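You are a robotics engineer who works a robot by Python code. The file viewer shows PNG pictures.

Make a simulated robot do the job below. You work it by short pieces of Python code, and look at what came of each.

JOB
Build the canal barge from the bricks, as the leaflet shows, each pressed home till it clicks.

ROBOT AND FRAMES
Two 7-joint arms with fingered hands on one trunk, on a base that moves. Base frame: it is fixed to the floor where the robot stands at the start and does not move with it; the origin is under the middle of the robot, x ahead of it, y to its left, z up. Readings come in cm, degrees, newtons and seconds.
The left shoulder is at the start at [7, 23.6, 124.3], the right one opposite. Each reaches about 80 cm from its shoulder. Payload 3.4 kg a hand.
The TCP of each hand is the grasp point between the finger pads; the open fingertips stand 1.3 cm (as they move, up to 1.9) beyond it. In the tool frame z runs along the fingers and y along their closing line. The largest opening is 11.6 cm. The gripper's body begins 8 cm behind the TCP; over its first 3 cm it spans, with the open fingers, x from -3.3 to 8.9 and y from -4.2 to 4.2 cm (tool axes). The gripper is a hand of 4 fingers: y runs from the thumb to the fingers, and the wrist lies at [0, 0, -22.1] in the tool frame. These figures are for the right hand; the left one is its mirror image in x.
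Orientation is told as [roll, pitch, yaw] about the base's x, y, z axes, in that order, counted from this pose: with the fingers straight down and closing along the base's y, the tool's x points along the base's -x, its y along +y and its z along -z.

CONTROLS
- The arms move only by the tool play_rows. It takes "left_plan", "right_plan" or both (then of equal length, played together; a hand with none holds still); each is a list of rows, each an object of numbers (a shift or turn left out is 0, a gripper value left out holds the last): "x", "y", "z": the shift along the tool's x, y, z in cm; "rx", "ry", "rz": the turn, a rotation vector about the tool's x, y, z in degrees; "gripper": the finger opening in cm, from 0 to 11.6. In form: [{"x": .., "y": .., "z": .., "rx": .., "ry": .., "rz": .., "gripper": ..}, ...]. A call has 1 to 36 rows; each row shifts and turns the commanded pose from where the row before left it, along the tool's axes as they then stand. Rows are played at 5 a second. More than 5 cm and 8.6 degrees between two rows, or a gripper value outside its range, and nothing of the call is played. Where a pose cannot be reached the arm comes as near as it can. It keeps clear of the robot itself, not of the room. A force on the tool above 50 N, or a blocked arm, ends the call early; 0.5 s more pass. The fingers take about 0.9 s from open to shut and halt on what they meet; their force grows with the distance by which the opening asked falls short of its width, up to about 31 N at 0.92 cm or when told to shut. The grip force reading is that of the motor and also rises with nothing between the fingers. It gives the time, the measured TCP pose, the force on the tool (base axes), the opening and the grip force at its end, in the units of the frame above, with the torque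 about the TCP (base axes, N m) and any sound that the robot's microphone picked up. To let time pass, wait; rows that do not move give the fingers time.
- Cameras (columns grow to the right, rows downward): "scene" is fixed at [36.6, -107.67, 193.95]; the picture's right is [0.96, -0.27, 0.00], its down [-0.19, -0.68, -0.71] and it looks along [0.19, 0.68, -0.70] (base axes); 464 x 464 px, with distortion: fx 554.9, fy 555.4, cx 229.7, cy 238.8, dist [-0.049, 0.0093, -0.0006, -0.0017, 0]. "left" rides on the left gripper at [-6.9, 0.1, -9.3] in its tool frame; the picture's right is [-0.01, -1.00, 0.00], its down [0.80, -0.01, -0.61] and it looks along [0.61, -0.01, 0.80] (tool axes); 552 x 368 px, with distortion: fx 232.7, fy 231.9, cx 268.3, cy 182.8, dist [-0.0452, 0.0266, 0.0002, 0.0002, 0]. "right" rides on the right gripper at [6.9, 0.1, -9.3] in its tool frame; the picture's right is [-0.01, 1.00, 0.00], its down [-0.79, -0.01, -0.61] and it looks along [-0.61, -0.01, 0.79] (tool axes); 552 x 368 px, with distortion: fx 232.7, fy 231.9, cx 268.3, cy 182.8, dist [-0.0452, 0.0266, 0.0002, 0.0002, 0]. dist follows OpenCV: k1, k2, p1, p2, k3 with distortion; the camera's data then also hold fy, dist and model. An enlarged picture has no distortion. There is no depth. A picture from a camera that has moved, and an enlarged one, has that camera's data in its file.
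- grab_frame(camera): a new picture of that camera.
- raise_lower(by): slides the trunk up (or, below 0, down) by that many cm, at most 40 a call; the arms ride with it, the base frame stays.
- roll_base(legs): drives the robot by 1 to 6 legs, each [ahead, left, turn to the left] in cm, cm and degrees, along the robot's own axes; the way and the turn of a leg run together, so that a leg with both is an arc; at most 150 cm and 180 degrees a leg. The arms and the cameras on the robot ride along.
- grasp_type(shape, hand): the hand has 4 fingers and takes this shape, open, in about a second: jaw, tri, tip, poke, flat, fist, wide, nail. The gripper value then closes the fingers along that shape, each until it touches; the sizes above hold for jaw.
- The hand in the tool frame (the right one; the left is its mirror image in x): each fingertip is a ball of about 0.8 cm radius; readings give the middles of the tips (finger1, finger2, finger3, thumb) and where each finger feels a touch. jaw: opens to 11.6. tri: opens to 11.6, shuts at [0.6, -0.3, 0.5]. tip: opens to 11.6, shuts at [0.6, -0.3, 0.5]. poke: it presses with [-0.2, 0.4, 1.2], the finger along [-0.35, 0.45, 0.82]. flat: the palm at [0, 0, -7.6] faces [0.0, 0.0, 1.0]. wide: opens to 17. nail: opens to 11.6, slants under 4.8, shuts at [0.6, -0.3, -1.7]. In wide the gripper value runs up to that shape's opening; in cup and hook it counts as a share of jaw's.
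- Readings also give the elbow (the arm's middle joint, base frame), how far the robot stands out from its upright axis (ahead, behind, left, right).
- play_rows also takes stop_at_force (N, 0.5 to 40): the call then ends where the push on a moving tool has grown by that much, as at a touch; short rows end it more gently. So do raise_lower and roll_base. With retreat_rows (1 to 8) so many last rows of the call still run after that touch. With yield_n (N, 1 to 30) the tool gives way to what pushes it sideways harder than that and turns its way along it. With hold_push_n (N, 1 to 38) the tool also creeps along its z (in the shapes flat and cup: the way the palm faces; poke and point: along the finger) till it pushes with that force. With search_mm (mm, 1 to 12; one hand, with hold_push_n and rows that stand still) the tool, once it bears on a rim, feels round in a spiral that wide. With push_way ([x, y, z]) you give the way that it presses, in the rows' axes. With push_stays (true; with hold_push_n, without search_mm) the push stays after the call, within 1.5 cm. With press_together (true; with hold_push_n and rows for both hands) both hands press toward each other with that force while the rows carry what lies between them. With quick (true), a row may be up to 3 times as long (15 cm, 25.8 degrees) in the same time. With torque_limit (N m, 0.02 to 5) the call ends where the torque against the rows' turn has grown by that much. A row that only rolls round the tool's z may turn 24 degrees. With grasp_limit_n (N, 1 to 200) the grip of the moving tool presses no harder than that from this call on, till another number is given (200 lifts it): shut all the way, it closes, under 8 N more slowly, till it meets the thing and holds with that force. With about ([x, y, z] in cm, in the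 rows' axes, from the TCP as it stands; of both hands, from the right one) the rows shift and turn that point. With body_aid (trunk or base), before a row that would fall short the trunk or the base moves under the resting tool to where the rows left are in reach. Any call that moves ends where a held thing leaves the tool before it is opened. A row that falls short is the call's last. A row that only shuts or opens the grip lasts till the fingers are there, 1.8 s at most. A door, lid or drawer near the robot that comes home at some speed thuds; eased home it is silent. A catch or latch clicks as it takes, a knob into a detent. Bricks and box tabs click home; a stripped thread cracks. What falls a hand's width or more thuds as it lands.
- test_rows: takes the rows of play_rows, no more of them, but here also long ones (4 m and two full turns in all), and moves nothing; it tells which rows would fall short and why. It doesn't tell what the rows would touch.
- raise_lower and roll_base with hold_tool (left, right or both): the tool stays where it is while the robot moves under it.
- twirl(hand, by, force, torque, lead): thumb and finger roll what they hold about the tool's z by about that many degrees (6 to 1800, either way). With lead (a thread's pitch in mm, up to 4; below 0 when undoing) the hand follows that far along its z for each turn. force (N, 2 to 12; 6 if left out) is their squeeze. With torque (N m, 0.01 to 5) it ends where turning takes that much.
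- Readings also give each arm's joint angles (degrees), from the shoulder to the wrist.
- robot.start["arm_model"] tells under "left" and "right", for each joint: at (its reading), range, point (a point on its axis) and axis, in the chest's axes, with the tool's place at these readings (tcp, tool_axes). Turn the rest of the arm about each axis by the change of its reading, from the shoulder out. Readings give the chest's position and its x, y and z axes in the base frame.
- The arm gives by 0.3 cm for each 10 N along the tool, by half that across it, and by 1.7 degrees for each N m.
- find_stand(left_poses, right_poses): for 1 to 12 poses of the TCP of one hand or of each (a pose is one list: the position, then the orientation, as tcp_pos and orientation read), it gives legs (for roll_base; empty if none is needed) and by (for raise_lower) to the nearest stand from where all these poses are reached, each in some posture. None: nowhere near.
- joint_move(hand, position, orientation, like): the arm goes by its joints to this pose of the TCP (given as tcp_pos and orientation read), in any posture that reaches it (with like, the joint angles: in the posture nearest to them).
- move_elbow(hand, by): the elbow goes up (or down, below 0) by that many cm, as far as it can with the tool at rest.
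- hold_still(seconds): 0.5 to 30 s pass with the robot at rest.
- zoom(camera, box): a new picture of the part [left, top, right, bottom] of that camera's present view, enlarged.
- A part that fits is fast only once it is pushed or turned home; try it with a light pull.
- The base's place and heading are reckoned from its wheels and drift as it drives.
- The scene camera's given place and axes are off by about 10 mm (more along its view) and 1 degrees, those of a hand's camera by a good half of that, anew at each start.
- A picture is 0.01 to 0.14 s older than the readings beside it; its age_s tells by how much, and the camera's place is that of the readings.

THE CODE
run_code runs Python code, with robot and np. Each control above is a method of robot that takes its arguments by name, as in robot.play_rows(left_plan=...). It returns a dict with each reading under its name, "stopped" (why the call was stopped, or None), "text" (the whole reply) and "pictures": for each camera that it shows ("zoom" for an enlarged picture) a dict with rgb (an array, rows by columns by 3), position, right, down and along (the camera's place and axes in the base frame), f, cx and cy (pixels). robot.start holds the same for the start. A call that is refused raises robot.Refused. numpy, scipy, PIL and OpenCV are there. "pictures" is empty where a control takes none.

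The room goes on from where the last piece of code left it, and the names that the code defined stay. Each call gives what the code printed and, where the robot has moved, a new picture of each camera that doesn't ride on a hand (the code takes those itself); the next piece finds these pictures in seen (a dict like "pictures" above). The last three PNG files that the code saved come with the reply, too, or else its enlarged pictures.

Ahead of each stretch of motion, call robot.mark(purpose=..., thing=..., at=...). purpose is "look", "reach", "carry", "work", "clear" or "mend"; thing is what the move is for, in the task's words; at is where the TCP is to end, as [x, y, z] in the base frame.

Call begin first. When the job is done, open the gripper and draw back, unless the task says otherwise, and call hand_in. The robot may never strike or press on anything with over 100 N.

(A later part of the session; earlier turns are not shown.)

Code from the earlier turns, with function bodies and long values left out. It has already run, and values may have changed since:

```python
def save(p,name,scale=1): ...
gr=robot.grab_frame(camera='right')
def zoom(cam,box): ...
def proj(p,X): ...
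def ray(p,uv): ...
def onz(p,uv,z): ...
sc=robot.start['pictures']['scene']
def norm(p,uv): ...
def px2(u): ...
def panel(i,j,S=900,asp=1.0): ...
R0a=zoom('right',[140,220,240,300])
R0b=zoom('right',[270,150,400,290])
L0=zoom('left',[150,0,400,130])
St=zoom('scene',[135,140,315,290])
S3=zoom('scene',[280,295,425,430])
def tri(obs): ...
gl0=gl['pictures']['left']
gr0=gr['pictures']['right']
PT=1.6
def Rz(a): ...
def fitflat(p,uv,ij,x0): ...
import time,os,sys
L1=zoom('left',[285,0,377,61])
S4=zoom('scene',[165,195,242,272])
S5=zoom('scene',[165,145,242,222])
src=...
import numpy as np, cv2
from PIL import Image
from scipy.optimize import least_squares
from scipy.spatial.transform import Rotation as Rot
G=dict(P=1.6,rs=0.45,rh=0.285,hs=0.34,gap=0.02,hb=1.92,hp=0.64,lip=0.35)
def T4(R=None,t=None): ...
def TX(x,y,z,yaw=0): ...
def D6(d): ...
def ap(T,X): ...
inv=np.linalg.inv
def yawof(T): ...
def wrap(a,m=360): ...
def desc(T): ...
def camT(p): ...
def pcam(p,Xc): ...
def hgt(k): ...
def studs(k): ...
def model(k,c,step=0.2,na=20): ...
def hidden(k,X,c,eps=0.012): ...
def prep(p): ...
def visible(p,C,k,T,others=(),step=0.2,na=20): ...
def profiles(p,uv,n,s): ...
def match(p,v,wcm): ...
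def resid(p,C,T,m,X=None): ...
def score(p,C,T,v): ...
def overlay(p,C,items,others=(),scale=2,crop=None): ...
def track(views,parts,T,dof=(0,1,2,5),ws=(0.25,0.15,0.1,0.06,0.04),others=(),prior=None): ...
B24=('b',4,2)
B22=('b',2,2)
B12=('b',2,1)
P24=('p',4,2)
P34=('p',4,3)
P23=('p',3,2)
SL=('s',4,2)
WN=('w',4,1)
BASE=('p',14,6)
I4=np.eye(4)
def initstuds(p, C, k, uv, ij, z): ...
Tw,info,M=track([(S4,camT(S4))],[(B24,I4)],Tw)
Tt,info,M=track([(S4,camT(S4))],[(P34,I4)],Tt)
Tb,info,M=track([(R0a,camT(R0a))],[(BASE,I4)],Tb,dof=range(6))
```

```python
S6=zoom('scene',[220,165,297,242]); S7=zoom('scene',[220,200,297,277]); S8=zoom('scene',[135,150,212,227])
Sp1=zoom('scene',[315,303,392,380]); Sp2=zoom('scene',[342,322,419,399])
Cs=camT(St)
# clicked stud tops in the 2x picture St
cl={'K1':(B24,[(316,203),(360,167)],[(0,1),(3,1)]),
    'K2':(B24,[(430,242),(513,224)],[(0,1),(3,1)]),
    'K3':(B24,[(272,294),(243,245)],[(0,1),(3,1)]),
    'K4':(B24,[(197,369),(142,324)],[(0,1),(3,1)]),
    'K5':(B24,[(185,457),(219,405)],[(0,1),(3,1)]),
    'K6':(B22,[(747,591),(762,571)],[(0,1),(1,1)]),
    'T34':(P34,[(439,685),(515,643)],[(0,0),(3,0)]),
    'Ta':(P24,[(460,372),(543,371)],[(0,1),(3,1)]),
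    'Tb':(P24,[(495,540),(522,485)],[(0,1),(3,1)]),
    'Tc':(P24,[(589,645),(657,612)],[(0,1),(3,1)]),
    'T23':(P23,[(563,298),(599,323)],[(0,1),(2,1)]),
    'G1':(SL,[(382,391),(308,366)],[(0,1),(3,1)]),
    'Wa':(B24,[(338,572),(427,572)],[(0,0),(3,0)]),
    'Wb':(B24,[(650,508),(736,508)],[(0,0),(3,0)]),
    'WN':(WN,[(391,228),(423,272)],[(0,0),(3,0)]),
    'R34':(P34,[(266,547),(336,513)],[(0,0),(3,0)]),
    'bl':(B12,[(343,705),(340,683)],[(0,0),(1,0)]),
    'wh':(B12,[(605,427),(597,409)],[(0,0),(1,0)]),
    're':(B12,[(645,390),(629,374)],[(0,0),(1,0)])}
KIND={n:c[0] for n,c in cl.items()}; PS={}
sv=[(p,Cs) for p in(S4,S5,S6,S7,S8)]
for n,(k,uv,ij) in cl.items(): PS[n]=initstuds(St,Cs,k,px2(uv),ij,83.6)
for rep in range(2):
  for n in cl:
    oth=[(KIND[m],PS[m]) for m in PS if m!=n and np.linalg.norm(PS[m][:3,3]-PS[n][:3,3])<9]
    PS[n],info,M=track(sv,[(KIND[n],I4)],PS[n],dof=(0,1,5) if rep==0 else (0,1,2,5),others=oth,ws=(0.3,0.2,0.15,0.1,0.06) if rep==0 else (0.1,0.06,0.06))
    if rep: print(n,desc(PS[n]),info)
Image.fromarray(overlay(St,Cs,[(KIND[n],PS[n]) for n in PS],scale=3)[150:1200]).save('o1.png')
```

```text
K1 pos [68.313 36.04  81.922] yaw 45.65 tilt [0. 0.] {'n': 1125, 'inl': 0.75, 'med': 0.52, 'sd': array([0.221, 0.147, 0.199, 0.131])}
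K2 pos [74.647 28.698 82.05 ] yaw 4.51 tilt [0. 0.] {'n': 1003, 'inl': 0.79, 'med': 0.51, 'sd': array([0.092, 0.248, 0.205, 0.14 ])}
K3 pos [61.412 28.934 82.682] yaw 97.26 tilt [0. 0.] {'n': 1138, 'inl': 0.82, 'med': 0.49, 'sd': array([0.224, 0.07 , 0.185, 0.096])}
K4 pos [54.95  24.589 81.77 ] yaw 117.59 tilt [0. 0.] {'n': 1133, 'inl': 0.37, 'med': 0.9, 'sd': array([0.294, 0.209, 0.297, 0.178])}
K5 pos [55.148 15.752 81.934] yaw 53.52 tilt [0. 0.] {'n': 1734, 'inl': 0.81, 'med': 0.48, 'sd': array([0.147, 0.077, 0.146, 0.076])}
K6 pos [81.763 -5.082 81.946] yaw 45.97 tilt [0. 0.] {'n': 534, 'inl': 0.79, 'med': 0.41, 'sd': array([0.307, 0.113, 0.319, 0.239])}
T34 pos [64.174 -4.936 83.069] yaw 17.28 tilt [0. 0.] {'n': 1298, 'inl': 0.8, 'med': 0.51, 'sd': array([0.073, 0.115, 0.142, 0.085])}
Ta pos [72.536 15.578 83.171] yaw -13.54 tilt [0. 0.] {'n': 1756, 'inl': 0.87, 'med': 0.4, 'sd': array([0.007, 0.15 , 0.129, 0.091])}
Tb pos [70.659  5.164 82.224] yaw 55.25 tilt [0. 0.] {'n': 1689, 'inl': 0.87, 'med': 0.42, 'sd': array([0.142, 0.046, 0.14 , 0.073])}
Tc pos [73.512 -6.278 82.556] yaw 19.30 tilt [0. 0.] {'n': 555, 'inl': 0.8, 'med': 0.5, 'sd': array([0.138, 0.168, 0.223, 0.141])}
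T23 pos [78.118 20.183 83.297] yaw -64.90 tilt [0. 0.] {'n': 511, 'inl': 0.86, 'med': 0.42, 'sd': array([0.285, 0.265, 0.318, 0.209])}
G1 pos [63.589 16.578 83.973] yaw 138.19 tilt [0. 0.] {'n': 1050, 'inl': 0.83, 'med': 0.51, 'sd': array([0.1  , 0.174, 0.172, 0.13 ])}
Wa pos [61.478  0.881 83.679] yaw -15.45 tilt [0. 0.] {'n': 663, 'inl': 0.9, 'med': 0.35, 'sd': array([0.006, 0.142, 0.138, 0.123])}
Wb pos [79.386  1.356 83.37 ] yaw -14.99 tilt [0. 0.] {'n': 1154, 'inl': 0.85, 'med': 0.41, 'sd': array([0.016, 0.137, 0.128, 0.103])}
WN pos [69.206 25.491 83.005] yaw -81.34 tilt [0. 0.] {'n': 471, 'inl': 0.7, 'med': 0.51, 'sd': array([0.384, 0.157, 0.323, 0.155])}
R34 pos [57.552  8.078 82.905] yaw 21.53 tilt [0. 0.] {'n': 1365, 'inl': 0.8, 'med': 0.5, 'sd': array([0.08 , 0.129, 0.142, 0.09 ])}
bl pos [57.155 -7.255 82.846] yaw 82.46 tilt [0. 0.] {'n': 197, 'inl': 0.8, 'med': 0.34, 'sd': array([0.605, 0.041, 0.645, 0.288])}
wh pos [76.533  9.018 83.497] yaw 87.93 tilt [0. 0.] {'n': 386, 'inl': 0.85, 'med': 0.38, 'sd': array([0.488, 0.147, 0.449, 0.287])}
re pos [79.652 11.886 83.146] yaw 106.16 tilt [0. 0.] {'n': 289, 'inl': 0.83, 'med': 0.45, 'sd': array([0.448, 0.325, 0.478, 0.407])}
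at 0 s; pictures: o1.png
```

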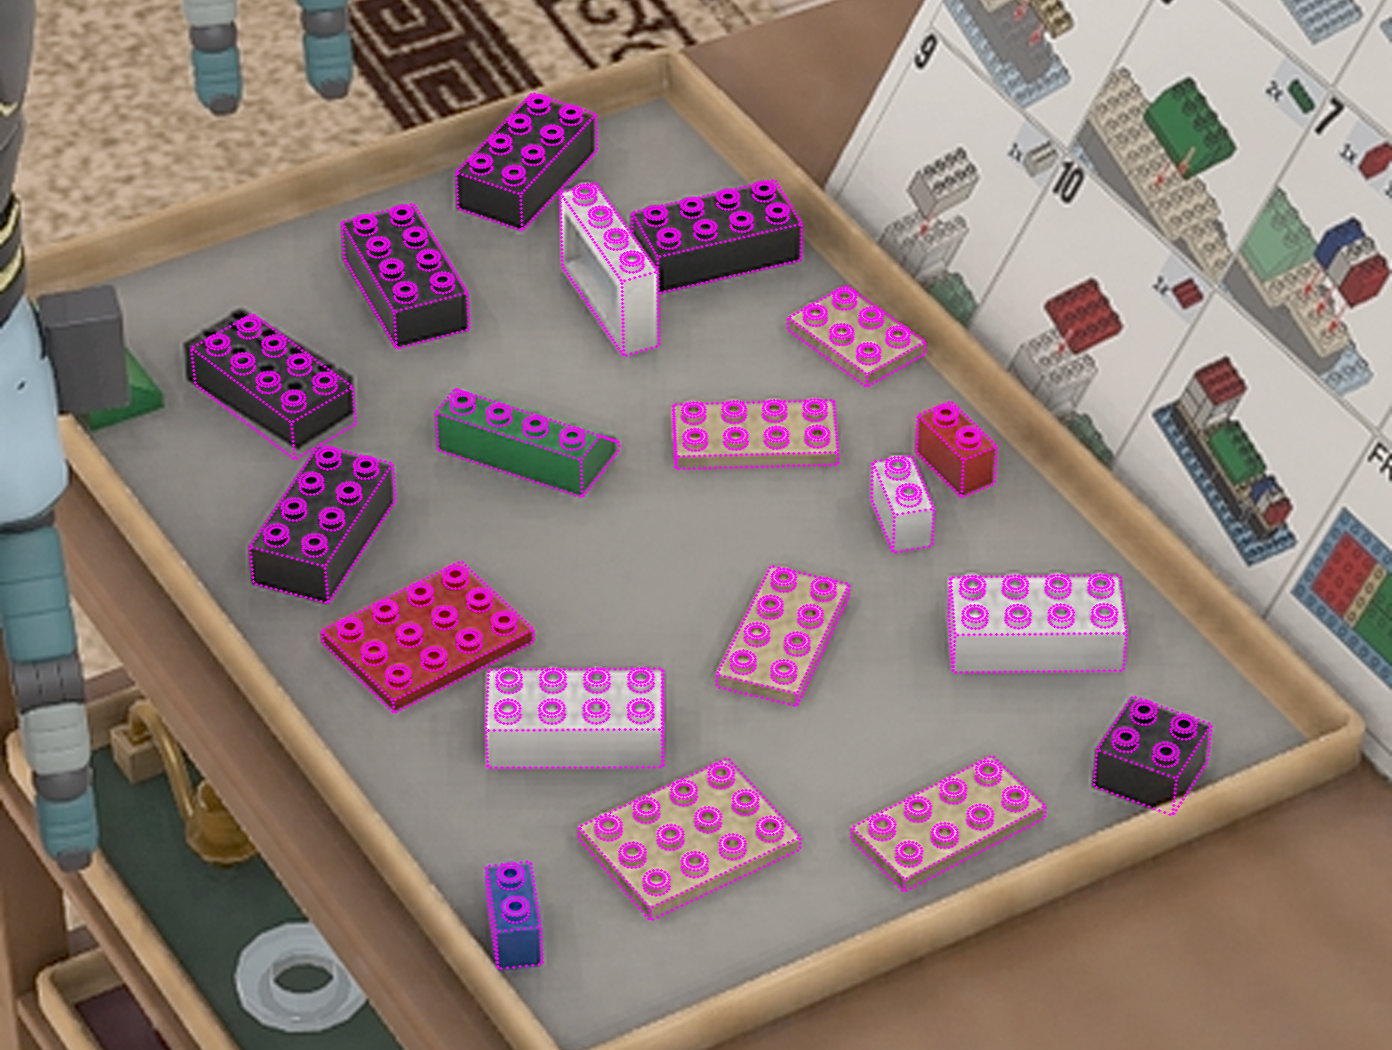

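```python
PS['K4']=initstuds(St,Cs,B24,px2([(196,367),(139,325)]),[(0,1),(3,1)],83.0)
def coarse(views,k,T,others=(),rng=0.6,st=0.15,yaws=(-4,0,4)):
    vs=[(p,C,visible(p,C,k,T,others,step=0.3,na=10)) for p,C in views]; vs=[a for a in vs if len(a[2]['X'])>20]
    best=(-1,T); g=np.arange(-rng,rng+1e-6,st)
    for a in yaws:
        for x in g:
            for y in g:
                T2=T@TX(x,y,0,a); s=sum(score(p,C,T2,v)*len(v['X']) for p,C,v in vs)
                if s>best[0]: best=(s,T2)
    return best[1]
PS['K4']=coarse(sv,B24,PS['K4'])
PS['K4'],info,M=track(sv,[(B24,I4)],PS['K4'],dof=(0,1,2,5),ws=(0.15,0.1,0.06)); print(desc(PS['K4']),info)
L2=zoom('left',[150,10,288,102]); L3=zoom('left',[235,0,373,92]); L4=zoom('left',[360,0,498,92]); L5=zoom('left',[140,65,232,126])
R1=zoom('right',[290,165,382,226]); R2=zoom('right',[290,212,382,273]); R3=zoom('right',[420,130,552,218]); R4=zoom('right',[440,170,552,245])
Cl=camT(L2); Cr=camT(R1)
lv=[(p,Cl) for p in(L1,L2,L3,L4,L5)]; rv=[(p,Cr) for p in(R1,R2,R3,R4,R0a)]
PL={};PR={}
KIND['G2']=SL; KIND['base']=BASE
PL['K4']=initstuds(L0,Cl,B24,px2([(310,235),(178,335)]),[(0,1),(3,1)],87.6)
PL['K5']=initstuds(L0,Cl,B24,px2([(603,337),(466,220)]),[(0,1),(3,1)],87.6)
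PL['R34']=initstuds(L0,Cl,P34,px2([(757,262),(713,69)]),[(0,2),(3,2)],87.6)
PL['G2']=initstuds(L0,Cl,SL,px2([(243,496),(104,533)]),[(0,1),(3,1)],87.6)
PL['bl']=initstuds(gl0,Cl,B12,px2([(941,68),(914,65)]),[(0,0),(1,0)],87.6)
PR['bl']=initstuds(R0b,Cr,B12,px2([(467,160),(514,164)]),[(0,0),(1,0)],86.1)
PR['T34']=initstuds(R0b,Cr,P34,px2([(479,253),(501,339)]),[(0,0),(3,0)],86.1)
PR['Tc']=initstuds(R0b,Cr,P24,px2([(429,413),(455,481)]),[(0,0),(3,0)],86.1)
PR['base']=Tb
PS['base']=initstuds(S3,Cs,BASE,px2([(284,229),(657,639)]),[(0,0),(13,0)],82.8)
sv=sv[:5]+[(Sp1,Cs),(Sp2,Cs)]
MM=[]
for cam,D,vs in(('l',PL,lv),('r',PR,rv),('s',PS,sv)):
    for n in D:
        oth=[(KIND[m],D[m]) for m in D if m!=n and np.linalg.norm(D[m][:3,3]-D[n][:3,3])<9]
        if cam!='s': D[n]=coarse(vs,KIND[n],D[n],rng=0.3,st=0.1)
        D[n],info,M=track(vs,[(KIND[n],I4)],D[n],others=oth,ws=(0.15,0.1,0.06,0.06))
        if cam!='s' or n=='base': print(cam,n,desc(D[n]),info)
        MM+=[(cam,n,p,C,m) for p,C,L,m in M]
Image.fromarray(overlay(gl0,Cl,[(KIND[n],PL[n]) for n in PL],scale=3)[:400,400:1500]).save('o1.png')
```

```text
pos [54.634 23.052 83.513] yaw 122.08 tilt [0. 0.] {'n': 1072, 'inl': 0.76, 'med': 0.47, 'sd': array([0.153, 0.127, 0.164, 0.123])}
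l K4 pos [57.332 23.986 87.677] yaw 122.16 tilt [0. 0.] {'n': 607, 'inl': 0.78, 'med': 0.57, 'sd': array([0.01 , 0.002, 0.032, 0.054])}
l K5 pos [57.51  14.715 87.779] yaw 53.87 tilt [0. 0.] {'n': 1137, 'inl': 0.82, 'med': 0.6, 'sd': array([0.003, 0.002, 0.025, 0.046])}
l R34 pos [60.078  8.17  87.826] yaw 22.29 tilt [0. 0.] {'n': 1342, 'inl': 0.73, 'med': 0.54, 'sd': array([0.002, 0.003, 0.016, 0.03 ])}
l G2 pos [50.84  27.    87.829] yaw 104.54 tilt [0. 0.] {'n': 502, 'inl': 0.75, 'med': 0.41, 'sd': array([0.012, 0.007, 0.029, 0.061])}
l bl pos [59.529 -7.462 87.783] yaw 82.99 tilt [0. 0.] {'n': 197, 'inl': 0.78, 'med': 0.47, 'sd': array([0.072, 0.003, 0.103, 0.152])}
r bl pos [58.789 -7.347 85.96 ] yaw 83.24 tilt [0. 0.] {'n': 197, 'inl': 0.71, 'med': 0.67, 'sd': array([0.039, 0.073, 0.105, 0.334])}
r T34 pos [65.736 -4.631 86.096] yaw 17.64 tilt [0. 0.] {'n': 892, 'inl': 0.85, 'med': 0.36, 'sd': array([0.032, 0.003, 0.032, 0.058])}
r Tc pos [74.928 -6.234 86.006] yaw 19.98 tilt [0. 0.] {'n': 632, 'inl': 0.82, 'med': 0.41, 'sd': array([0.066, 0.006, 0.054, 0.089])}
r base pos [ 89.152 -44.289  85.558] yaw -74.51 tilt [0.71 0.13] {'n': 4639, 'inl': 0.71, 'med': 0.47, 'sd': array([0.016, 0.02 , 0.015, 0.027])}
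s base pos [ 88.    -44.823  82.562] yaw -74.16 tilt [0. 0.] {'n': 7613, 'inl': 0.66, 'med': 0.64, 'sd': array([0.008, 0.012, 0.02 , 0.01 ])}
at 0 s; pictures: o1.png
```

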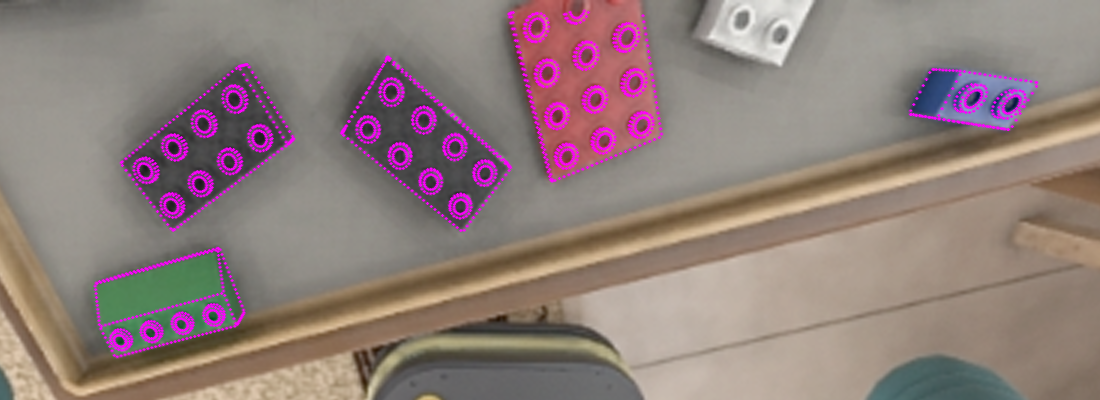

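```python
R0m=np.diag([-1.,1.,-1.])
def toolT(r,h='right'):
    return T4(Rot.from_euler('xyz',r[h+'_orientation'],degrees=True).as_matrix()@R0m,r[h+'_tcp_pos'])
st=robot.start
print(st['right_tcp_pos'],st['right_orientation'],gr.keys())
for h,C in(('right',Cr),('left',Cl)):
    print((inv(toolT(st,h))@C).round(4))
def balls(p,C,Tt,tips,scale=2,r=0.8):
    im=cv2.resize(np.asarray(p['rgb']),None,fx=scale,fy=scale,interpolation=cv2.INTER_CUBIC)
    for t in tips:
        c=ap(inv(C)@Tt,np.array([t]))[0]; d=np.linalg.norm(c); n=c/d; a=np.cross(n,[0,1,0]); a/=np.linalg.norm(a); b=np.cross(n,a)
        th=np.linspace(0,2*np.pi,60)[:,None]; X=c*(1-r*r/d/d)+r*np.sqrt(1-r*r/d/d)*(np.cos(th)*a+np.sin(th)*b)
        for u in pcam(p,X): cv2.circle(im,tuple(((u+0.5)*scale-0.5).round().astype(int).tolist()),1,(255,0,255),-1)
    return im
F1=zoom('right',[60,110,230,224]); F2=zoom('right',[320,110,490,224])
Image.fromarray(balls(F1,Cr,toolT(st),st['right_fingertips'])).save('o1.png')
Image.fromarray(balls(F2,Cr,toolT(st),st['right_fingertips'])).save('o2.png')
SF=zoom('scene',[100,115,250,265])
im=balls(SF,Cs,toolT(st),st['right_fingertips'],scale=2); im2=balls(SF,Cs,toolT(st,'left'),st['left_fingertips'],scale=2)
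Image.fromarray(np.where((im2==[255,0,255]).all(2,keepdims=True),im2,im)).save('o3.png')
```

```text
[40.63, -17.25, 112.3] [0.1, 0.0, 0.0] dict_keys(['stopped', 'text', 'taken', 'pictures'])
[[-1.000e-02 -7.957e-01 -6.056e-01  6.930e+00]
 [ 9.999e-01 -7.800e-03 -6.300e-03  3.640e-02]
 [ 2.000e-04 -6.057e-01  7.957e-01 -9.370e+00]
 [ 0.000e+00  0.000e+00  0.000e+00  1.000e+00]]
[[-1.010e-02  7.939e-01  6.080e-01 -6.780e+00]
 [-9.999e-01 -8.100e-03 -6.000e-03  1.800e-01]
 [ 2.000e-04 -6.080e-01  7.939e-01 -9.420e+00]
 [ 0.000e+00  0.000e+00  0.000e+00  1.000e+00]]
at 0 s; pictures: o1.png, o2.png, o3.png
```

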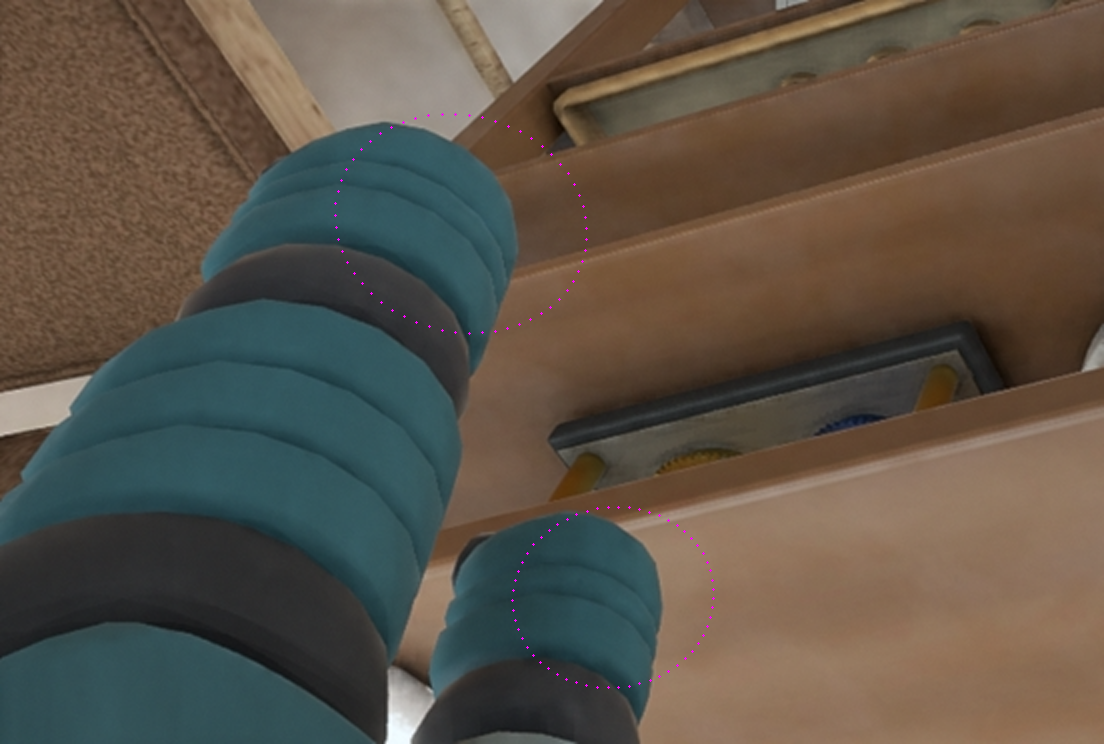

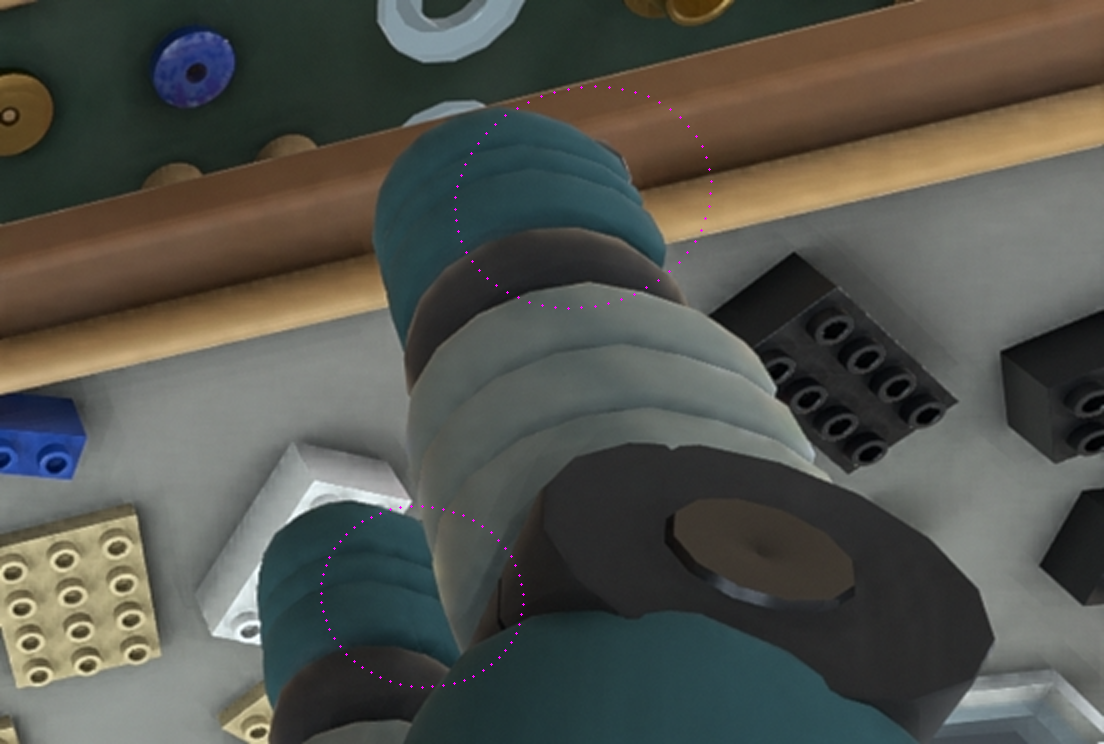

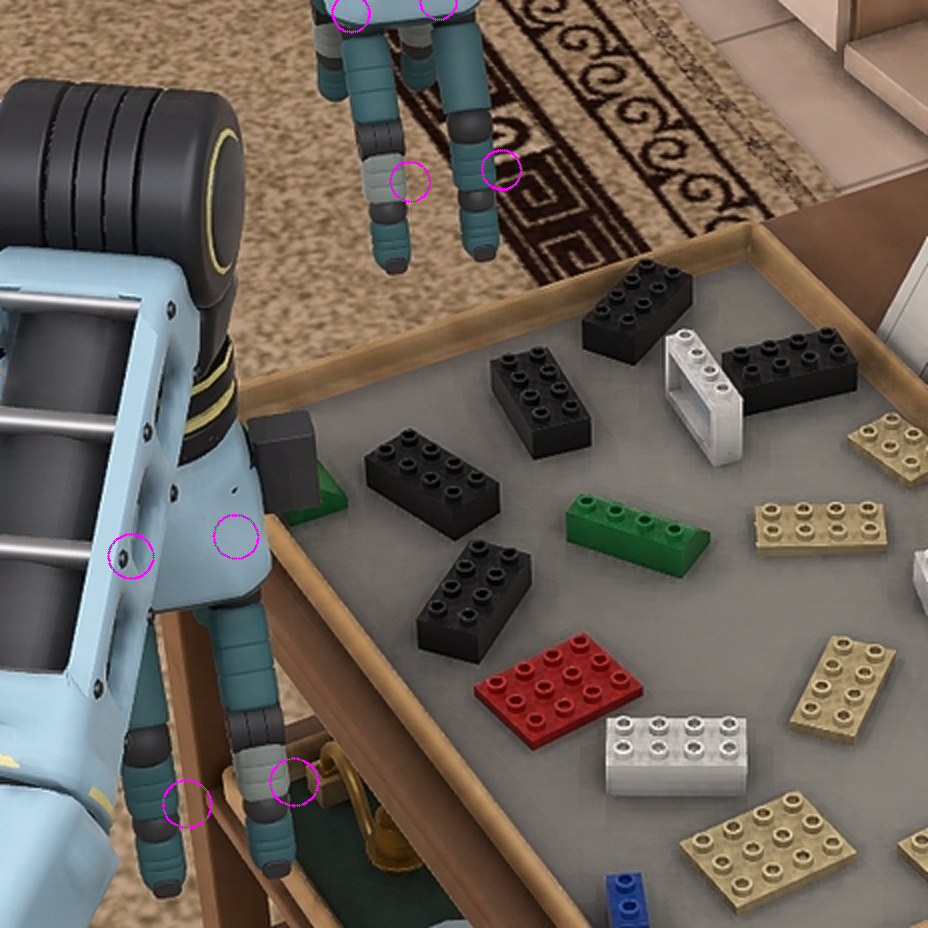

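```python
names=list(KIND)
def Xof(k,m): return model(k,None)[0][m['idx']]
dimk=['rs','rh','hs','gap','hb','hp']
G0=dict(G)
def edgecache():
    return {k:model(k,None)[0] for k in set(KIND.values())}
base_X=edgecache(); dX={}
for d in dimk:
    G[d]+=1e-4; e=edgecache(); G[d]-=1e-4
    dX[d]={k:((e[k]-base_X[k])/1e-4 if e[k].shape==base_X[k].shape else None) for k in e}
print([(d,k) for d in dX for k in dX[d] if dX[d][k] is None])
x0=np.r_[np.zeros(18),86.0,85.5,np.zeros(6),np.ravel([[*( (PR.get(n,PL.get(n,PS.get(n))))[:2,3]),yawof(PR.get(n,PL.get(n,PS.get(n))))] for n in names])]
def unpack(x):
    dc={'s':D6(x[0:6]),'l':D6(x[6:12]),'r':D6(x[12:18])}
    T={n:TX(x[26+3*i],x[27+3*i],x[19] if n=='base' else x[18],x[28+3*i]) for i,n in enumerate(names)}
    return dc,T
tipobs=[(toolT(st),st['right_fingertips'][2],px2((270,853))),(toolT(st),st['right_fingertips'][3],px2((161,871))),(toolT(st,'left'),st['left_fingertips'][2],px2((390,252))),(toolT(st,'left'),st['left_fingertips'][3],px2((480,241)))]
def fb(x):
    dc,T=unpack(x); out=[]
    for cam,n,p,C,m in MM:
        k=KIND[n]; X=m['X']+sum(dX[d][k][m['idx']]*x[20+i] for i,d in enumerate(dimk))
        out.append(resid(p,C@dc[cam],T[n],m,X)*np.sqrt(m['w']))
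    out.append((x[12:15]-[0.5,0,-0.05])/0.01); out.append(x[15:18]/0.1)
    for Tt_,t,u in tipobs: out.append((pcam(SF,ap(inv(Cs@dc['s'])@Tt_,np.array([t])))[0]-u)*0.5)
    return np.concatenate(out)
t0=time.time(); s=least_squares(fb,x0,max_nfev=8); s=least_squares(fb,s.x,loss='soft_l1',f_scale=0.5,max_nfev=20); print(time.time()-t0)
print('cams',s.x[:18].reshape(3,6).round(2),'z',s.x[18:20],{d:round(G[d]+s.x[20+i],3) for i,d in enumerate(dimk)},np.median(np.abs(s.fun)),s.fun[-8:]*2)
DC,W=unpack(s.x)
for n in W: print(n,desc(W[n]))
```

```text
[]
33.00531792640686
cams [[-0.96 -0.21 -0.69  1.22  0.92 -0.82]
 [-0.45 -0.14  1.39  0.1  -0.03 -0.22]
 [ 0.5  -0.   -0.05 -0.67  0.12  0.05]] z [86.63247622 86.11494633] {'rs': np.float64(0.456), 'rh': np.float64(0.287), 'hs': np.float64(0.413), 'gap': np.float64(0.025), 'hb': np.float64(1.878), 'hp': np.float64(0.597)} 0.18459161128948026 [-1.21563021  0.37054157 -0.38580432  1.5912615  -0.80010153  2.85424433
 -0.4090444   3.16157976]
K1 pos [70.028 36.03  86.632] yaw 46.78 tilt [0. 0.]
K2 pos [76.347 28.988 86.632] yaw 5.91 tilt [0. 0.]
K3 pos [63.297 29.596 86.632] yaw 97.31 tilt [0. 0.]
K4 pos [56.646 24.467 86.632] yaw 122.30 tilt [0. 0.]
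K5 pos [56.838 15.24  86.632] yaw 54.07 tilt [0. 0.]
K6 pos [83.174 -4.91  86.632] yaw 46.47 tilt [0. 0.]
T34 pos [66.002 -4.08  86.632] yaw 17.75 tilt [0. 0.]
Ta pos [74.559 17.002 86.632] yaw -12.62 tilt [0. 0.]
Tb pos [72.302  5.403 86.632] yaw 55.50 tilt [0. 0.]
Tc pos [75.183 -5.681 86.632] yaw 20.00 tilt [0. 0.]
T23 pos [80.285 22.018 86.632] yaw -64.66 tilt [0. 0.]
G1 pos [65.73  18.671 86.632] yaw 138.64 tilt [0. 0.]
Wa pos [63.455  2.305 86.632] yaw -14.91 tilt [0. 0.]
Wb pos [81.428  2.938 86.632] yaw -14.18 tilt [0. 0.]
WN pos [71.168 26.792 86.632] yaw -81.56 tilt [0. 0.]
R34 pos [59.42   8.707 86.632] yaw 22.41 tilt [0. 0.]
bl pos [58.916 -6.85  86.632] yaw 82.85 tilt [0. 0.]
wh pos [78.659 10.795 86.632] yaw 87.95 tilt [0. 0.]
re pos [81.704 13.418 86.632] yaw 106.49 tilt [0. 0.]
G2 pos [50.125 27.501 86.632] yaw 104.73 tilt [0. 0.]
base pos [ 89.661 -43.725  86.115] yaw -74.48 tilt [0. 0.]
at 0 s; pictures: none, as the robot has not moved
```

```python
def cp(p,cam):
    C=camT(p)@DC[cam]; return dict(p,position=C[:3,3],right=C[:3,0],down=C[:3,1],along=C[:3,2])
Sb=zoom('scene',[0,330,134,464]); Lb=zoom('left',[210,90,400,216]); Rc=zoom('right',[0,0,276,184])
save(Sb,'z1.png',2); save(Lb,'z2.png',2); save(Rc,'z3.png',2)
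```

```text
at 0 s; pictures: z1.png, z2.png, z3.png
```

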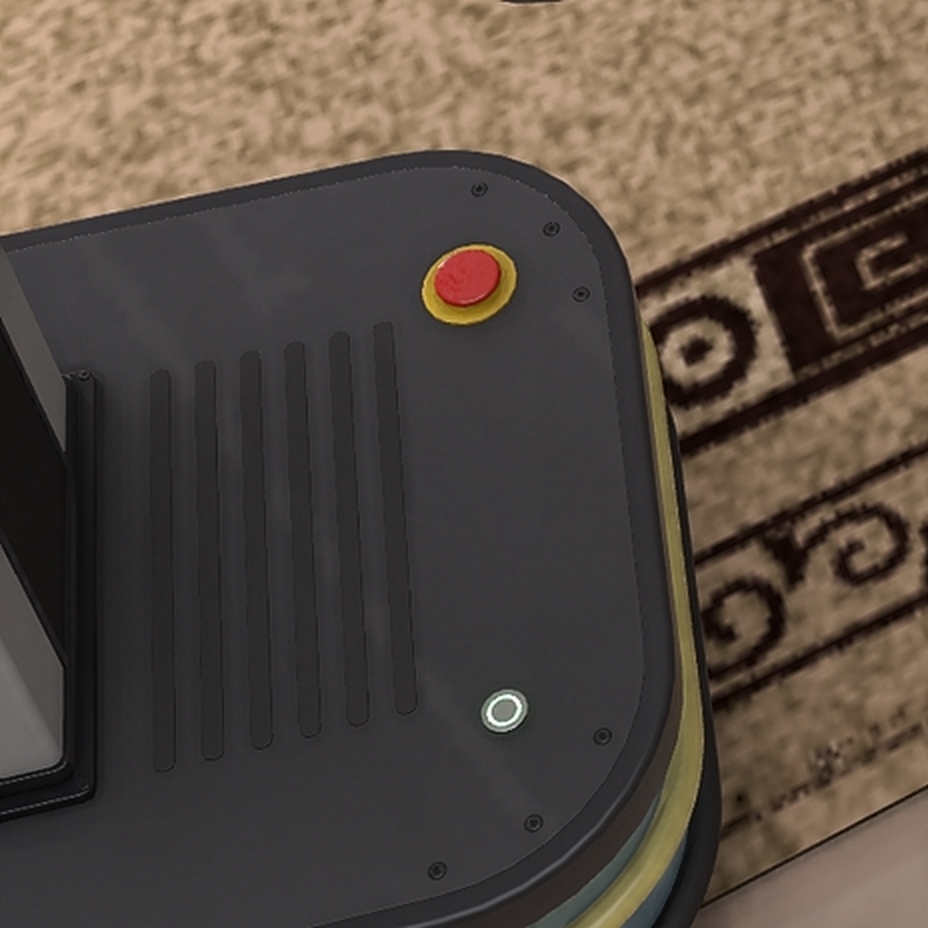

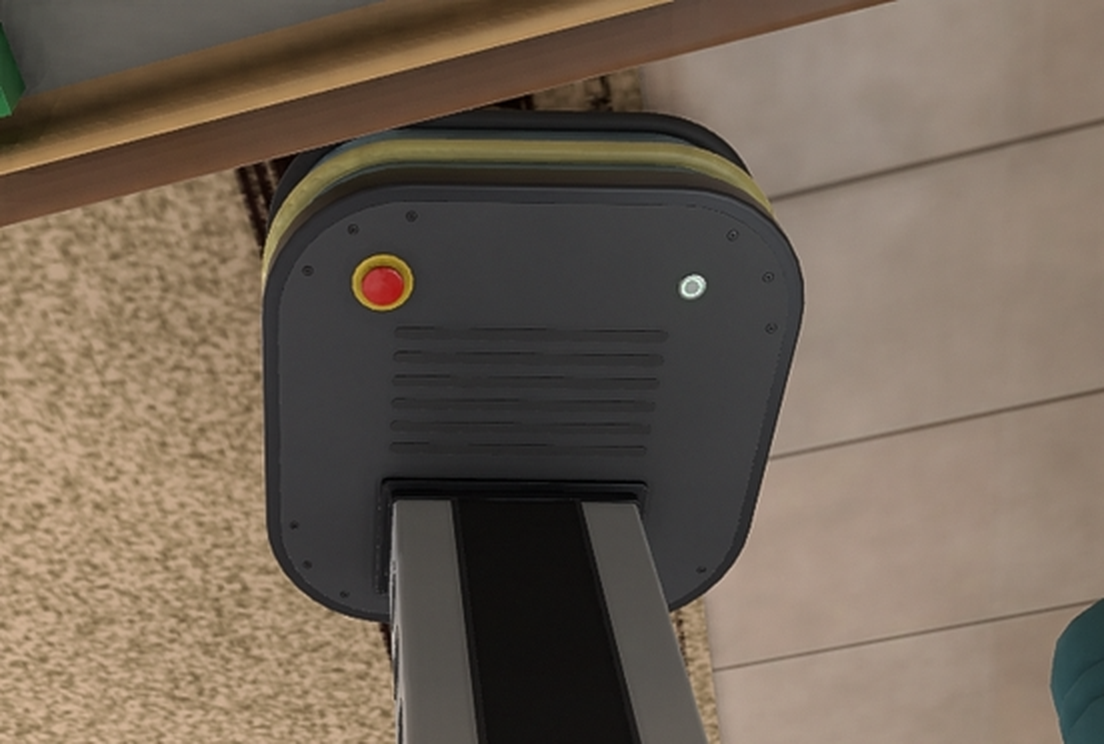

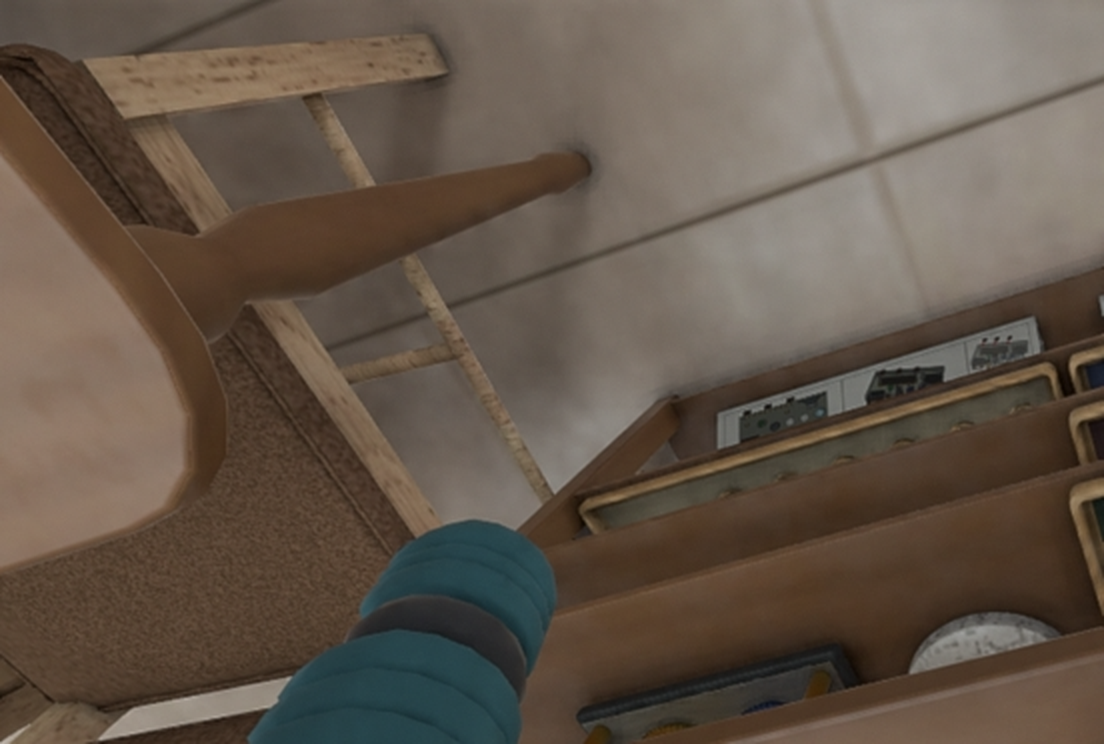

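```python
TA=15.5; Rt=Rz(TA)
tf=lambda X:(np.atleast_2d(X)@Rt).round(1)
sb,lb,rc,stc,scc=cp(Sb,'s'),cp(Lb,'l'),cp(Rc,'r'),cp(St,'s'),cp(sc,'s')
print('button',tri([(sb,px2((505,710))),(lb,px2((692,287)))]),tri([(sb,px2((533,823))),(lb,px2((768,277)))]),tri([(sb,px2((550,229))),(lb,px2((352,230)))]))
zb=tri([(sb,px2((505,710))),(lb,px2((692,287)))])[0][2]
print('top outline',onz(lb,px2([(560,190),(700,196),(760,215),(795,255),(803,300),(770,450),(265,450),(263,320)]),zb-1).round(1))
print('skirt',onz(lb,px2([(560,113),(680,118),(735,150)]),5).round(1),onz(sb,px2([(720,780),(712,860),(695,620)]),5).round(1))
print('table edge',tf(onz(scc,[(143,215),(215,312),(328,463)],86.1)),tf(onz(cp(gl0,'l'),px2([(310,277),(1100,85)]),86.1)))
print('feet',tf(onz(cp(gr0,'r'),px2([(757,68),(335,198)]),0)),'leg',tf(onz(rc,px2([(585,168),(445,60)]),0)),'other top',tf(onz(rc,px2([(200,440),(130,260),(0,90)]),75)))
print('tray rim',tf(onz(stc,px2([(375,812),(900,578),(447,137),(20,272)]),88.6)))
print('tray corner',tri([(stc,px2((375,812))),(cp(R0b,'r'),px2((266,150)))]),tri([(stc,px2((900,578))),(cp(R0b,'r'),px2((418,648)))]))
print('tray floor corner',tf(onz(stc,px2([(443,165),(888,597)]),86.63)))
Z1=cp(zoom('scene',[235,80,390,255]),'s')
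print('leaflet foot',tf(onz(Z1,px2([(497,903),(772,787)]),86.1)))
# the leaflet's right edge stands in a plane of constant Y'
f=tf(onz(Z1,px2([(497,903)]),86.1))[0]; d=ray(Z1,px2([(815,414)]))[0]@Rt; o=Z1['position']@Rt; print('leaflet top right',o+d*(f[1]-o[1])/d[1])
top=o+d*(f[1]-o[1])/d[1]; print('top left',tf(onz(Z1,px2([(318,46)]),top[2])))
print('dish',tf(onz(cp(S3,'s'),px2([(272,425),(535,615),(345,828),(78,620)]),88.3)))
for n in W: print(n,tf(W[n][:3,3])[0][:2],round(wrap(yawof(W[n])-TA),1))
```

```text
button (array([ 13.89, -12.1 ,  25.27]), [np.float64(0.07), np.float64(0.07)]) (array([ 14.7 , -17.97,  25.04]), [np.float64(0.09), np.float64(0.09)]) (array([18.16, 14.7 , 25.  ]), [np.float64(0.07), np.float64(0.07)])
top outline [[ 21.4  -1.   24.3]
 [ 21.  -11.7  24.3]
 [ 19.6 -16.6  24.3]
 [ 16.3 -20.   24.3]
 [ 12.5 -21.5  24.3]
 [ -1.8 -21.8  24.3]
 [ -2.5  21.8  24.3]
 [ 10.1  21.7  24.3]]
skirt [[ 20.5  -3.6   5. ]
 [ 20.2 -14.2   5. ]
 [ 17.4 -19.6   5. ]] [[ 21.7  -7.5   5. ]
 [ 20.8 -11.7   5. ]
 [ 21.5   1.9   5. ]]
table edge [[ 50.4   4.8  86.1]
 [ 50.2 -37.6  86.1]
 [ 50.2 -82.8  86.1]] [[ 51.1  22.   86.1]
 [ 50.1 -34.6  86.1]]
feet [[ 51.4  19.9   0. ]
 [ 51.  -86.1   0. ]] leg [[ 25.3 -81.3   0. ]
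 [ 12.6 -89.8   0. ]] other top [[ 31.8 -72.6  75. ]
 [ 24.3 -68.7  75. ]
 [ 17.8 -68.3  75. ]]
tray rim [[ 52.4 -30.1  88.6]
 [ 85.6 -29.7  88.6]
 [ 85.6  18.4  88.6]
 [ 55.7  19.   88.6]]
tray corner (array([ 58.75, -14.55,  88.12]), [np.float64(0.07), np.float64(0.07)]) (array([90.37, -5.91, 88.35]), [np.float64(0.28), np.float64(0.28)])
tray floor corner [[ 85.3  18.3  86.6]
 [ 85.6 -29.1  86.6]]
leaflet foot [[ 86.5 -33.4  86.1]
 [105.5 -33.9  86.1]]
leaflet top right [101.96044442 -33.4        112.12751256]
top left [[102.1   8.7 112.1]]
dish [[ 63.9 -63.1  88.3]
 [ 66.9 -74.   88.3]
 [ 56.1 -76.8  88.3]
 [ 53.1 -66.   88.3]]
K1 [77.1 16. ] 31.3
K2 [81.3  7.5] -9.6
K3 [68.9 11.6] 81.8
K4 [61.1  8.4] 106.8
K5 [58.8 -0.5] 38.6
K6 [ 78.8 -27. ] 31.0
T34 [ 62.5 -21.6] 2.3
Ta [76.4 -3.5] -28.1
Tb [ 71.1 -14.1] 40.0
Tc [ 70.9 -25.6] 4.5
T23 [83.2 -0.2] -80.2
G1 [68.3  0.4] 123.1
Wa [ 61.8 -14.7] -30.4
Wb [ 79.3 -18.9] -29.7
WN [75.7  6.8] -97.1
R34 [59.6 -7.5] 6.9
bl [ 54.9 -22.3] 67.4
wh [ 78.7 -10.6] 72.4
re [82.3 -8.9] 91.0
G2 [55.7 13.1] 89.2
base [ 74.7 -66.1] -90.0
at 0 s; pictures: 051_zoom.png
```

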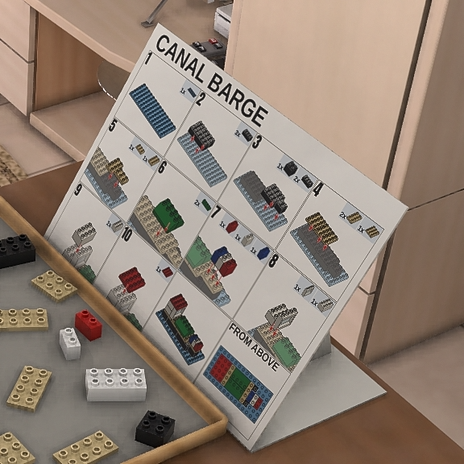

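```python
AM=robot.start['arm_model']
def fk(q,h='right'):
    m=AM[h]; T=np.eye(4); pts=[]
    for a,a0,p,ax in zip(q,m['at'],m['point'],m['axis']):
        p=np.array(p); ax=np.array(ax)/np.linalg.norm(ax); pts.append(ap(T,p))
        R=Rot.from_rotvec(np.radians(a-a0)*ax).as_matrix(); T=T@T4(R,p-R@p)
    U,_,V=np.linalg.svd(np.array(m['tool_axes']).T)
    return T@T4(U@V,m['tcp']),np.array(pts)
LIM=np.array(AM['right']['range'])
def ik(Tc,q0,h='right',w=0.002):
    def f(q):
        T,_=fk(q,h); return np.r_[T[:3,3]-Tc[:3,3],np.degrees(Rot.from_matrix(T[:3,:3].T@Tc[:3,:3]).as_rotvec())*0.3,w*(q-q0)]
    s=least_squares(f,np.clip(q0,LIM[:,0]+1,LIM[:,1]-1),bounds=(LIM[:,0],LIM[:,1])); return s.x,np.linalg.norm(s.fun[:6])
def tool(p,yaw): return T4(Rz(yaw)@R0m,p)
def stand(Xc,Yc,phi): 
    c=Rt@[Xc,Yc,0]; return c[0],c[1],TA+phi
def chest(s,z=124.76): return TX(s[0]+0.7*np.cos(np.radians(s[2])),s[1]+0.7*np.sin(np.radians(s[2])),z,s[2])
q0=np.array(AM['right']['at']); q0[6]=0
tg={n:W[n][:3,3]+[0,0,1.8] for n in W if n!='base'}
for nm,u,v in(('B1',-5,0),('B2',-2,1),('B4',2,1),('B6',5,0),('red',5.5,0)): tg[nm]=ap(W['base'],[u*1.6,v*1.6,2.5])
for phi,Xc,Yc in((50,20,-13),(50,20,-23)):
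    s_=stand(Xc,Yc,phi); Cc=chest(s_); sh=ap(Cc,[6.55,-23.5,-0.4]); print('stand',np.round(s_,1),'shoulder',tf(sh))
    for n,p in tg.items():
        q,e=ik(inv(Cc)@tool(p,s_[2]+180),q0); print(' ',n,round(np.linalg.norm(p+[0,0,22.1]-sh),1),q.round(0),round(e,2),tf(ap(Cc,fk(q)[1][3])))
```

```text
stand [22.7 -7.2 65.5] shoulder [[ 42.7 -22.6 124.4]]
  K1 53.5 [  67.   31.  -75.   57. -108.   82.  -65.] 0.0 [[ 66.6 -12.2 115.5]]
  K2 50.9 [  63.   47.  -72.   69. -106.   82.  -70.] 0.0 [[ 68.6 -19.7 115.8]]
  K3 45.2 [  61.   44.  -75.   89. -110.   84.  -46.] 0.0 [[ 68.1 -18.6 114.6]]
  K4 38.6 [  58.   48.  -77.  108. -114.   86.  -32.] 0.0 [[ 68.1 -21.  114.1]]
  K5 30.6 [  52.   65.  -78.  128. -116.   82.  -27.] 0.0 [[ 68.1 -29.  116.2]]
  K6 39.0 [ 63. 109. -96. 107. -91.  57. -92.] 0.0 [[ 59.6 -44.1 126.9]]
  T34 24.2 [  51.  115.  -96.  142. -115.   53.  -55.] 0.0 [[ 57.9 -44.8 129.8]]
  Ta 41.1 [  54.   73.  -72.  101. -104.   76.  -61.] 0.0 [[ 68.  -31.7 118.7]]
  Tb 32.7 [  55.   96.  -84.  123. -104.   64.  -60.] 0.0 [[ 63.8 -40.1 124.7]]
  Tc 31.6 [  59.  116.  -97.  126. -100.   54.  -78.] 0.0 [[ 57.  -45.6 128.9]]
  T23 48.3 [  58.   61.  -70.   79. -103.   79.  -74.] 0.0 [[ 68.9 -26.4 116.9]]
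  G1 37.1 [  54.   67.  -74.  112. -109.   79.  -45.] 0.0 [[ 68.3 -29.3 117.2]]
  Wa 24.8 [  51.  100.  -88.  141. -116.   63.  -42.] 0.0 [[ 62.8 -41.2 125.6]]
  Wb 39.3 [ 57.  98. -85. 106. -94.  62. -80.] 0.0 [[ 63.4 -40.6 125. ]]
  WN 46.3 [  60.   52.  -72.   85. -107.   82.  -58.] 0.0 [[ 68.7 -22.4 115.6]]
  R34 26.5 [  50.   82.  -81.  137. -117.   74.  -31.] 0.0 [[ 66.6 -35.5 120.4]]
  bl 18.5 [  44.  113.  -96.  144. -113.   49.  -55.] 3.58 [[ 59.  -44.  130.1]]
  wh 40.4 [ 54.  84. -76. 103. -99.  69. -70.] 0.0 [[ 66.4 -36.2 121.7]]
  re 44.2 [ 53.  78. -72.  92. -98.  73. -75.] 0.0 [[ 67.4 -33.8 120.1]]
  G2 40.4 [  60.   36.  -80.  103. -115.   88.  -24.] 0.0 [[ 66.6 -15.3 112.9]]
  B1 49.8 [  97.  136. -114.   73.  -89.   70. -152.] 0.0 [[ 47.4 -49.5 121.1]]
  B2 54.3 [ 106.  129. -115.   53.  -90.   74. -164.] 0.01 [[ 50.9 -48.3 119.1]]
  B4 59.2 [ 109.  124. -118.   37.  -90.   71. -172.] 1.89 [[ 53.2 -47.3 118.8]]
  B6 62.2 [ 106.  126. -118.   36.  -90.   66. -172.] 3.94 [[ 52.2 -47.8 119.1]]
  red 62.9 [ 106.  126. -119.   35.  -90.   65. -172.] 4.34 [[ 52.3 -47.8 119.1]]
stand [ 25.4 -16.8  65.5] shoulder [[ 42.7 -32.6 124.4]]
  K1 61.1 [  75.    1.  -76.   11. -107.   73.  -80.] 1.95 [[ 58.2 -10.8 117.9]]
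  K2 57.4 [  72.   18.  -75.   29. -106.   80.  -81.] 0.01 [[ 63.8 -16.7 116.9]]
  K3 53.2 [  68.   21.  -77.   58. -110.   83.  -54.] 0.0 [[ 64.2 -18.2 115.1]]
  K4 47.0 [  64.   28.  -79.   83. -112.   86.  -37.] 0.0 [[ 65.6 -21.6 113.8]]
  K5 38.5 [  58.   45.  -78.  108. -115.   87.  -28.] 0.0 [[ 67.8 -29.5 113.6]]
  K6 39.1 [ 56.  95. -83. 107. -95.  63. -77.] 0.0 [[ 64.1 -49.8 124.4]]
  T34 26.6 [  51.   93.  -84.  137. -114.   67.  -40.] 0.0 [[ 64.6 -49.1 123.6]]
  Ta 46.6 [  60.   52.  -72.   85. -107.   82.  -59.] 0.0 [[ 68.8 -32.6 115.7]]
  Tb 36.6 [  53.   76.  -75.  113. -106.   75.  -52.] 0.0 [[ 67.6 -43.1 119.4]]
  Tc 32.2 [  55.   99.  -86.  124. -104.   62.  -61.] 0.0 [[ 63.  -51.  125.4]]
  T23 53.7 [  66.   40.  -72.   56. -106.   81.  -75.] 0.0 [[ 68.  -26.1 115.9]]
  G1 44.0 [  60.   46.  -75.   93. -110.   84.  -45.] 0.0 [[ 68.3 -29.8 114.7]]
  Wa 29.6 [  51.   76.  -79.  130. -114.   76.  -34.] 0.0 [[ 67.3 -43.5 119.1]]
  Wb 41.4 [ 53.  81. -74. 100. -99.  71. -70.] 0.0 [[ 67.  -44.9 120.8]]
  WN 53.2 [  67.   30.  -75.   58. -108.   82.  -63.] 0.0 [[ 66.4 -21.8 115.4]]
  R34 33.3 [  54.   59.  -77.  122. -115.   84.  -28.] 0.0 [[ 68.3 -36.3 115.2]]
  bl 21.1 [  46.   87.  -85.  144. -120.   71.  -28.] 1.66 [[ 65.6 -47.5 121.6]]
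  wh 44.4 [  56.   65.  -71.   92. -104.   78.  -65.] 0.0 [[ 68.6 -38.6 117.4]]
  re 48.2 [  58.   59.  -70.   79. -104.   80.  -71.] 0.0 [[ 68.9 -35.6 116.6]]
  G2 49.4 [  66.   16.  -81.   75. -113.   86.  -32.] 0.0 [[ 62.3 -16.5 113.8]]
  B1 43.2 [  84.  135. -114.   95.  -88.   62. -131.] 0.0 [[ 47.7 -59.6 124.9]]
  B2 47.3 [  91.  133. -115.   82.  -88.   66. -141.] 0.0 [[ 48.5 -59.4 122.8]]
  B4 51.7 [ 100.  132. -115.   66.  -89.   71. -155.] 0.0 [[ 49.3 -58.9 120.4]]
  B6 54.2 [ 105.  132. -113.   53.  -91.   75. -166.] 0.01 [[ 49.8 -58.6 118.9]]
  red 54.8 [ 107.  131. -113.   50.  -92.   75. -169.] 0.01 [[ 50.4 -58.3 118.6]]
at 0 s; pictures: none, as the robot has not moved
```

```python
def leg(cur,goal):
    th=np.radians(wrap(goal[2]-cur[2])); d=(Rz(-cur[2])@[goal[0]-cur[0],goal[1]-cur[1],0])
    k=1 if abs(th)<1e-6 else 2*np.sin(th/2)/th
    a=Rz(-np.degrees(th)/2)@d/k; return [float(a[0]),float(a[1]),float(np.degrees(th))]
sA=stand(19.9,-12.7,48); cur=st['robot x, y, heading']; lg=leg(cur,sA); print(sA,lg)
robot.mark(purpose='reach',thing='black 2x4 brick',at=[float(v) for v in W['K1'][:3,3]+[0,0,1.8]])
r=robot.roll_base(legs=[lg]); print(r['text']); last=r
g=robot.grab_frame(camera='right')['pictures']['right']; save(g,'h.png',2)
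```

```text
(np.float64(22.570173395045458), np.float64(-6.9200630717922005), 63.5) [16.54415228074313, -18.854053096327686, 63.300000000000004]
time_s: 3.3
left_tcp_pos: [33.32, 47.77, 113.06]
left_orientation: [0.1, -0.1, 63.2]
left_contact_force: [0.1, -0.4, -0.4]
left_wrist_torque: [-0.02, 0.01, 0.01]
left_finger_gap: 11.58
left_grip_force: 0.0
left_shape: jaw
left_fingertips: [[-1.94, 6.6, 0.48], [1.94, 6.65, 0.47], [1.91, -6.52, 0.47], [-1.9, -6.54, 0.59]]
left_joint angles: [101.8, 30.8, -90.1, 73.5, -81.4, 98.5, -46.6]
left_elbow: [5.58, 35.86, 129.47]
right_tcp_pos: [56.19, 20.31, 112.52]
right_orientation: [0.2, -0.1, 63.3]
right_contact_force: [-0.1, 0.1, -1.1]
right_wrist_torque: [0.0, -0.02, -0.01]
right_finger_gap: 11.59
right_grip_force: 0.0
right_shape: jaw
right_fingertips: [[1.9, 6.66, 0.52], [-1.95, 6.6, 0.44], [-1.82, -6.57, 0.43], [1.84, -6.57, 0.48]]
right_joint angles: [77.9, 43.7, -58.2, 114.4, -88.4, 115.3, 158.6]
right_elbow: [71.56, -0.91, 121.36]
trunk travel left (down, up): [-75.0, 19.0]
robot x, y, heading: [22.68, -7.7, 63.2]
stands out: [63.9, 26.4, 40.5, 49.1]
chest position: [23.29, -9.09, 124.67]
chest axes: [[0.4513, 0.8924, 0.0065], [-0.8924, 0.4512, 0.0089], [0.005, -0.0098, 0.9999]]
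at 3 s; pictures: scene, h.png
```

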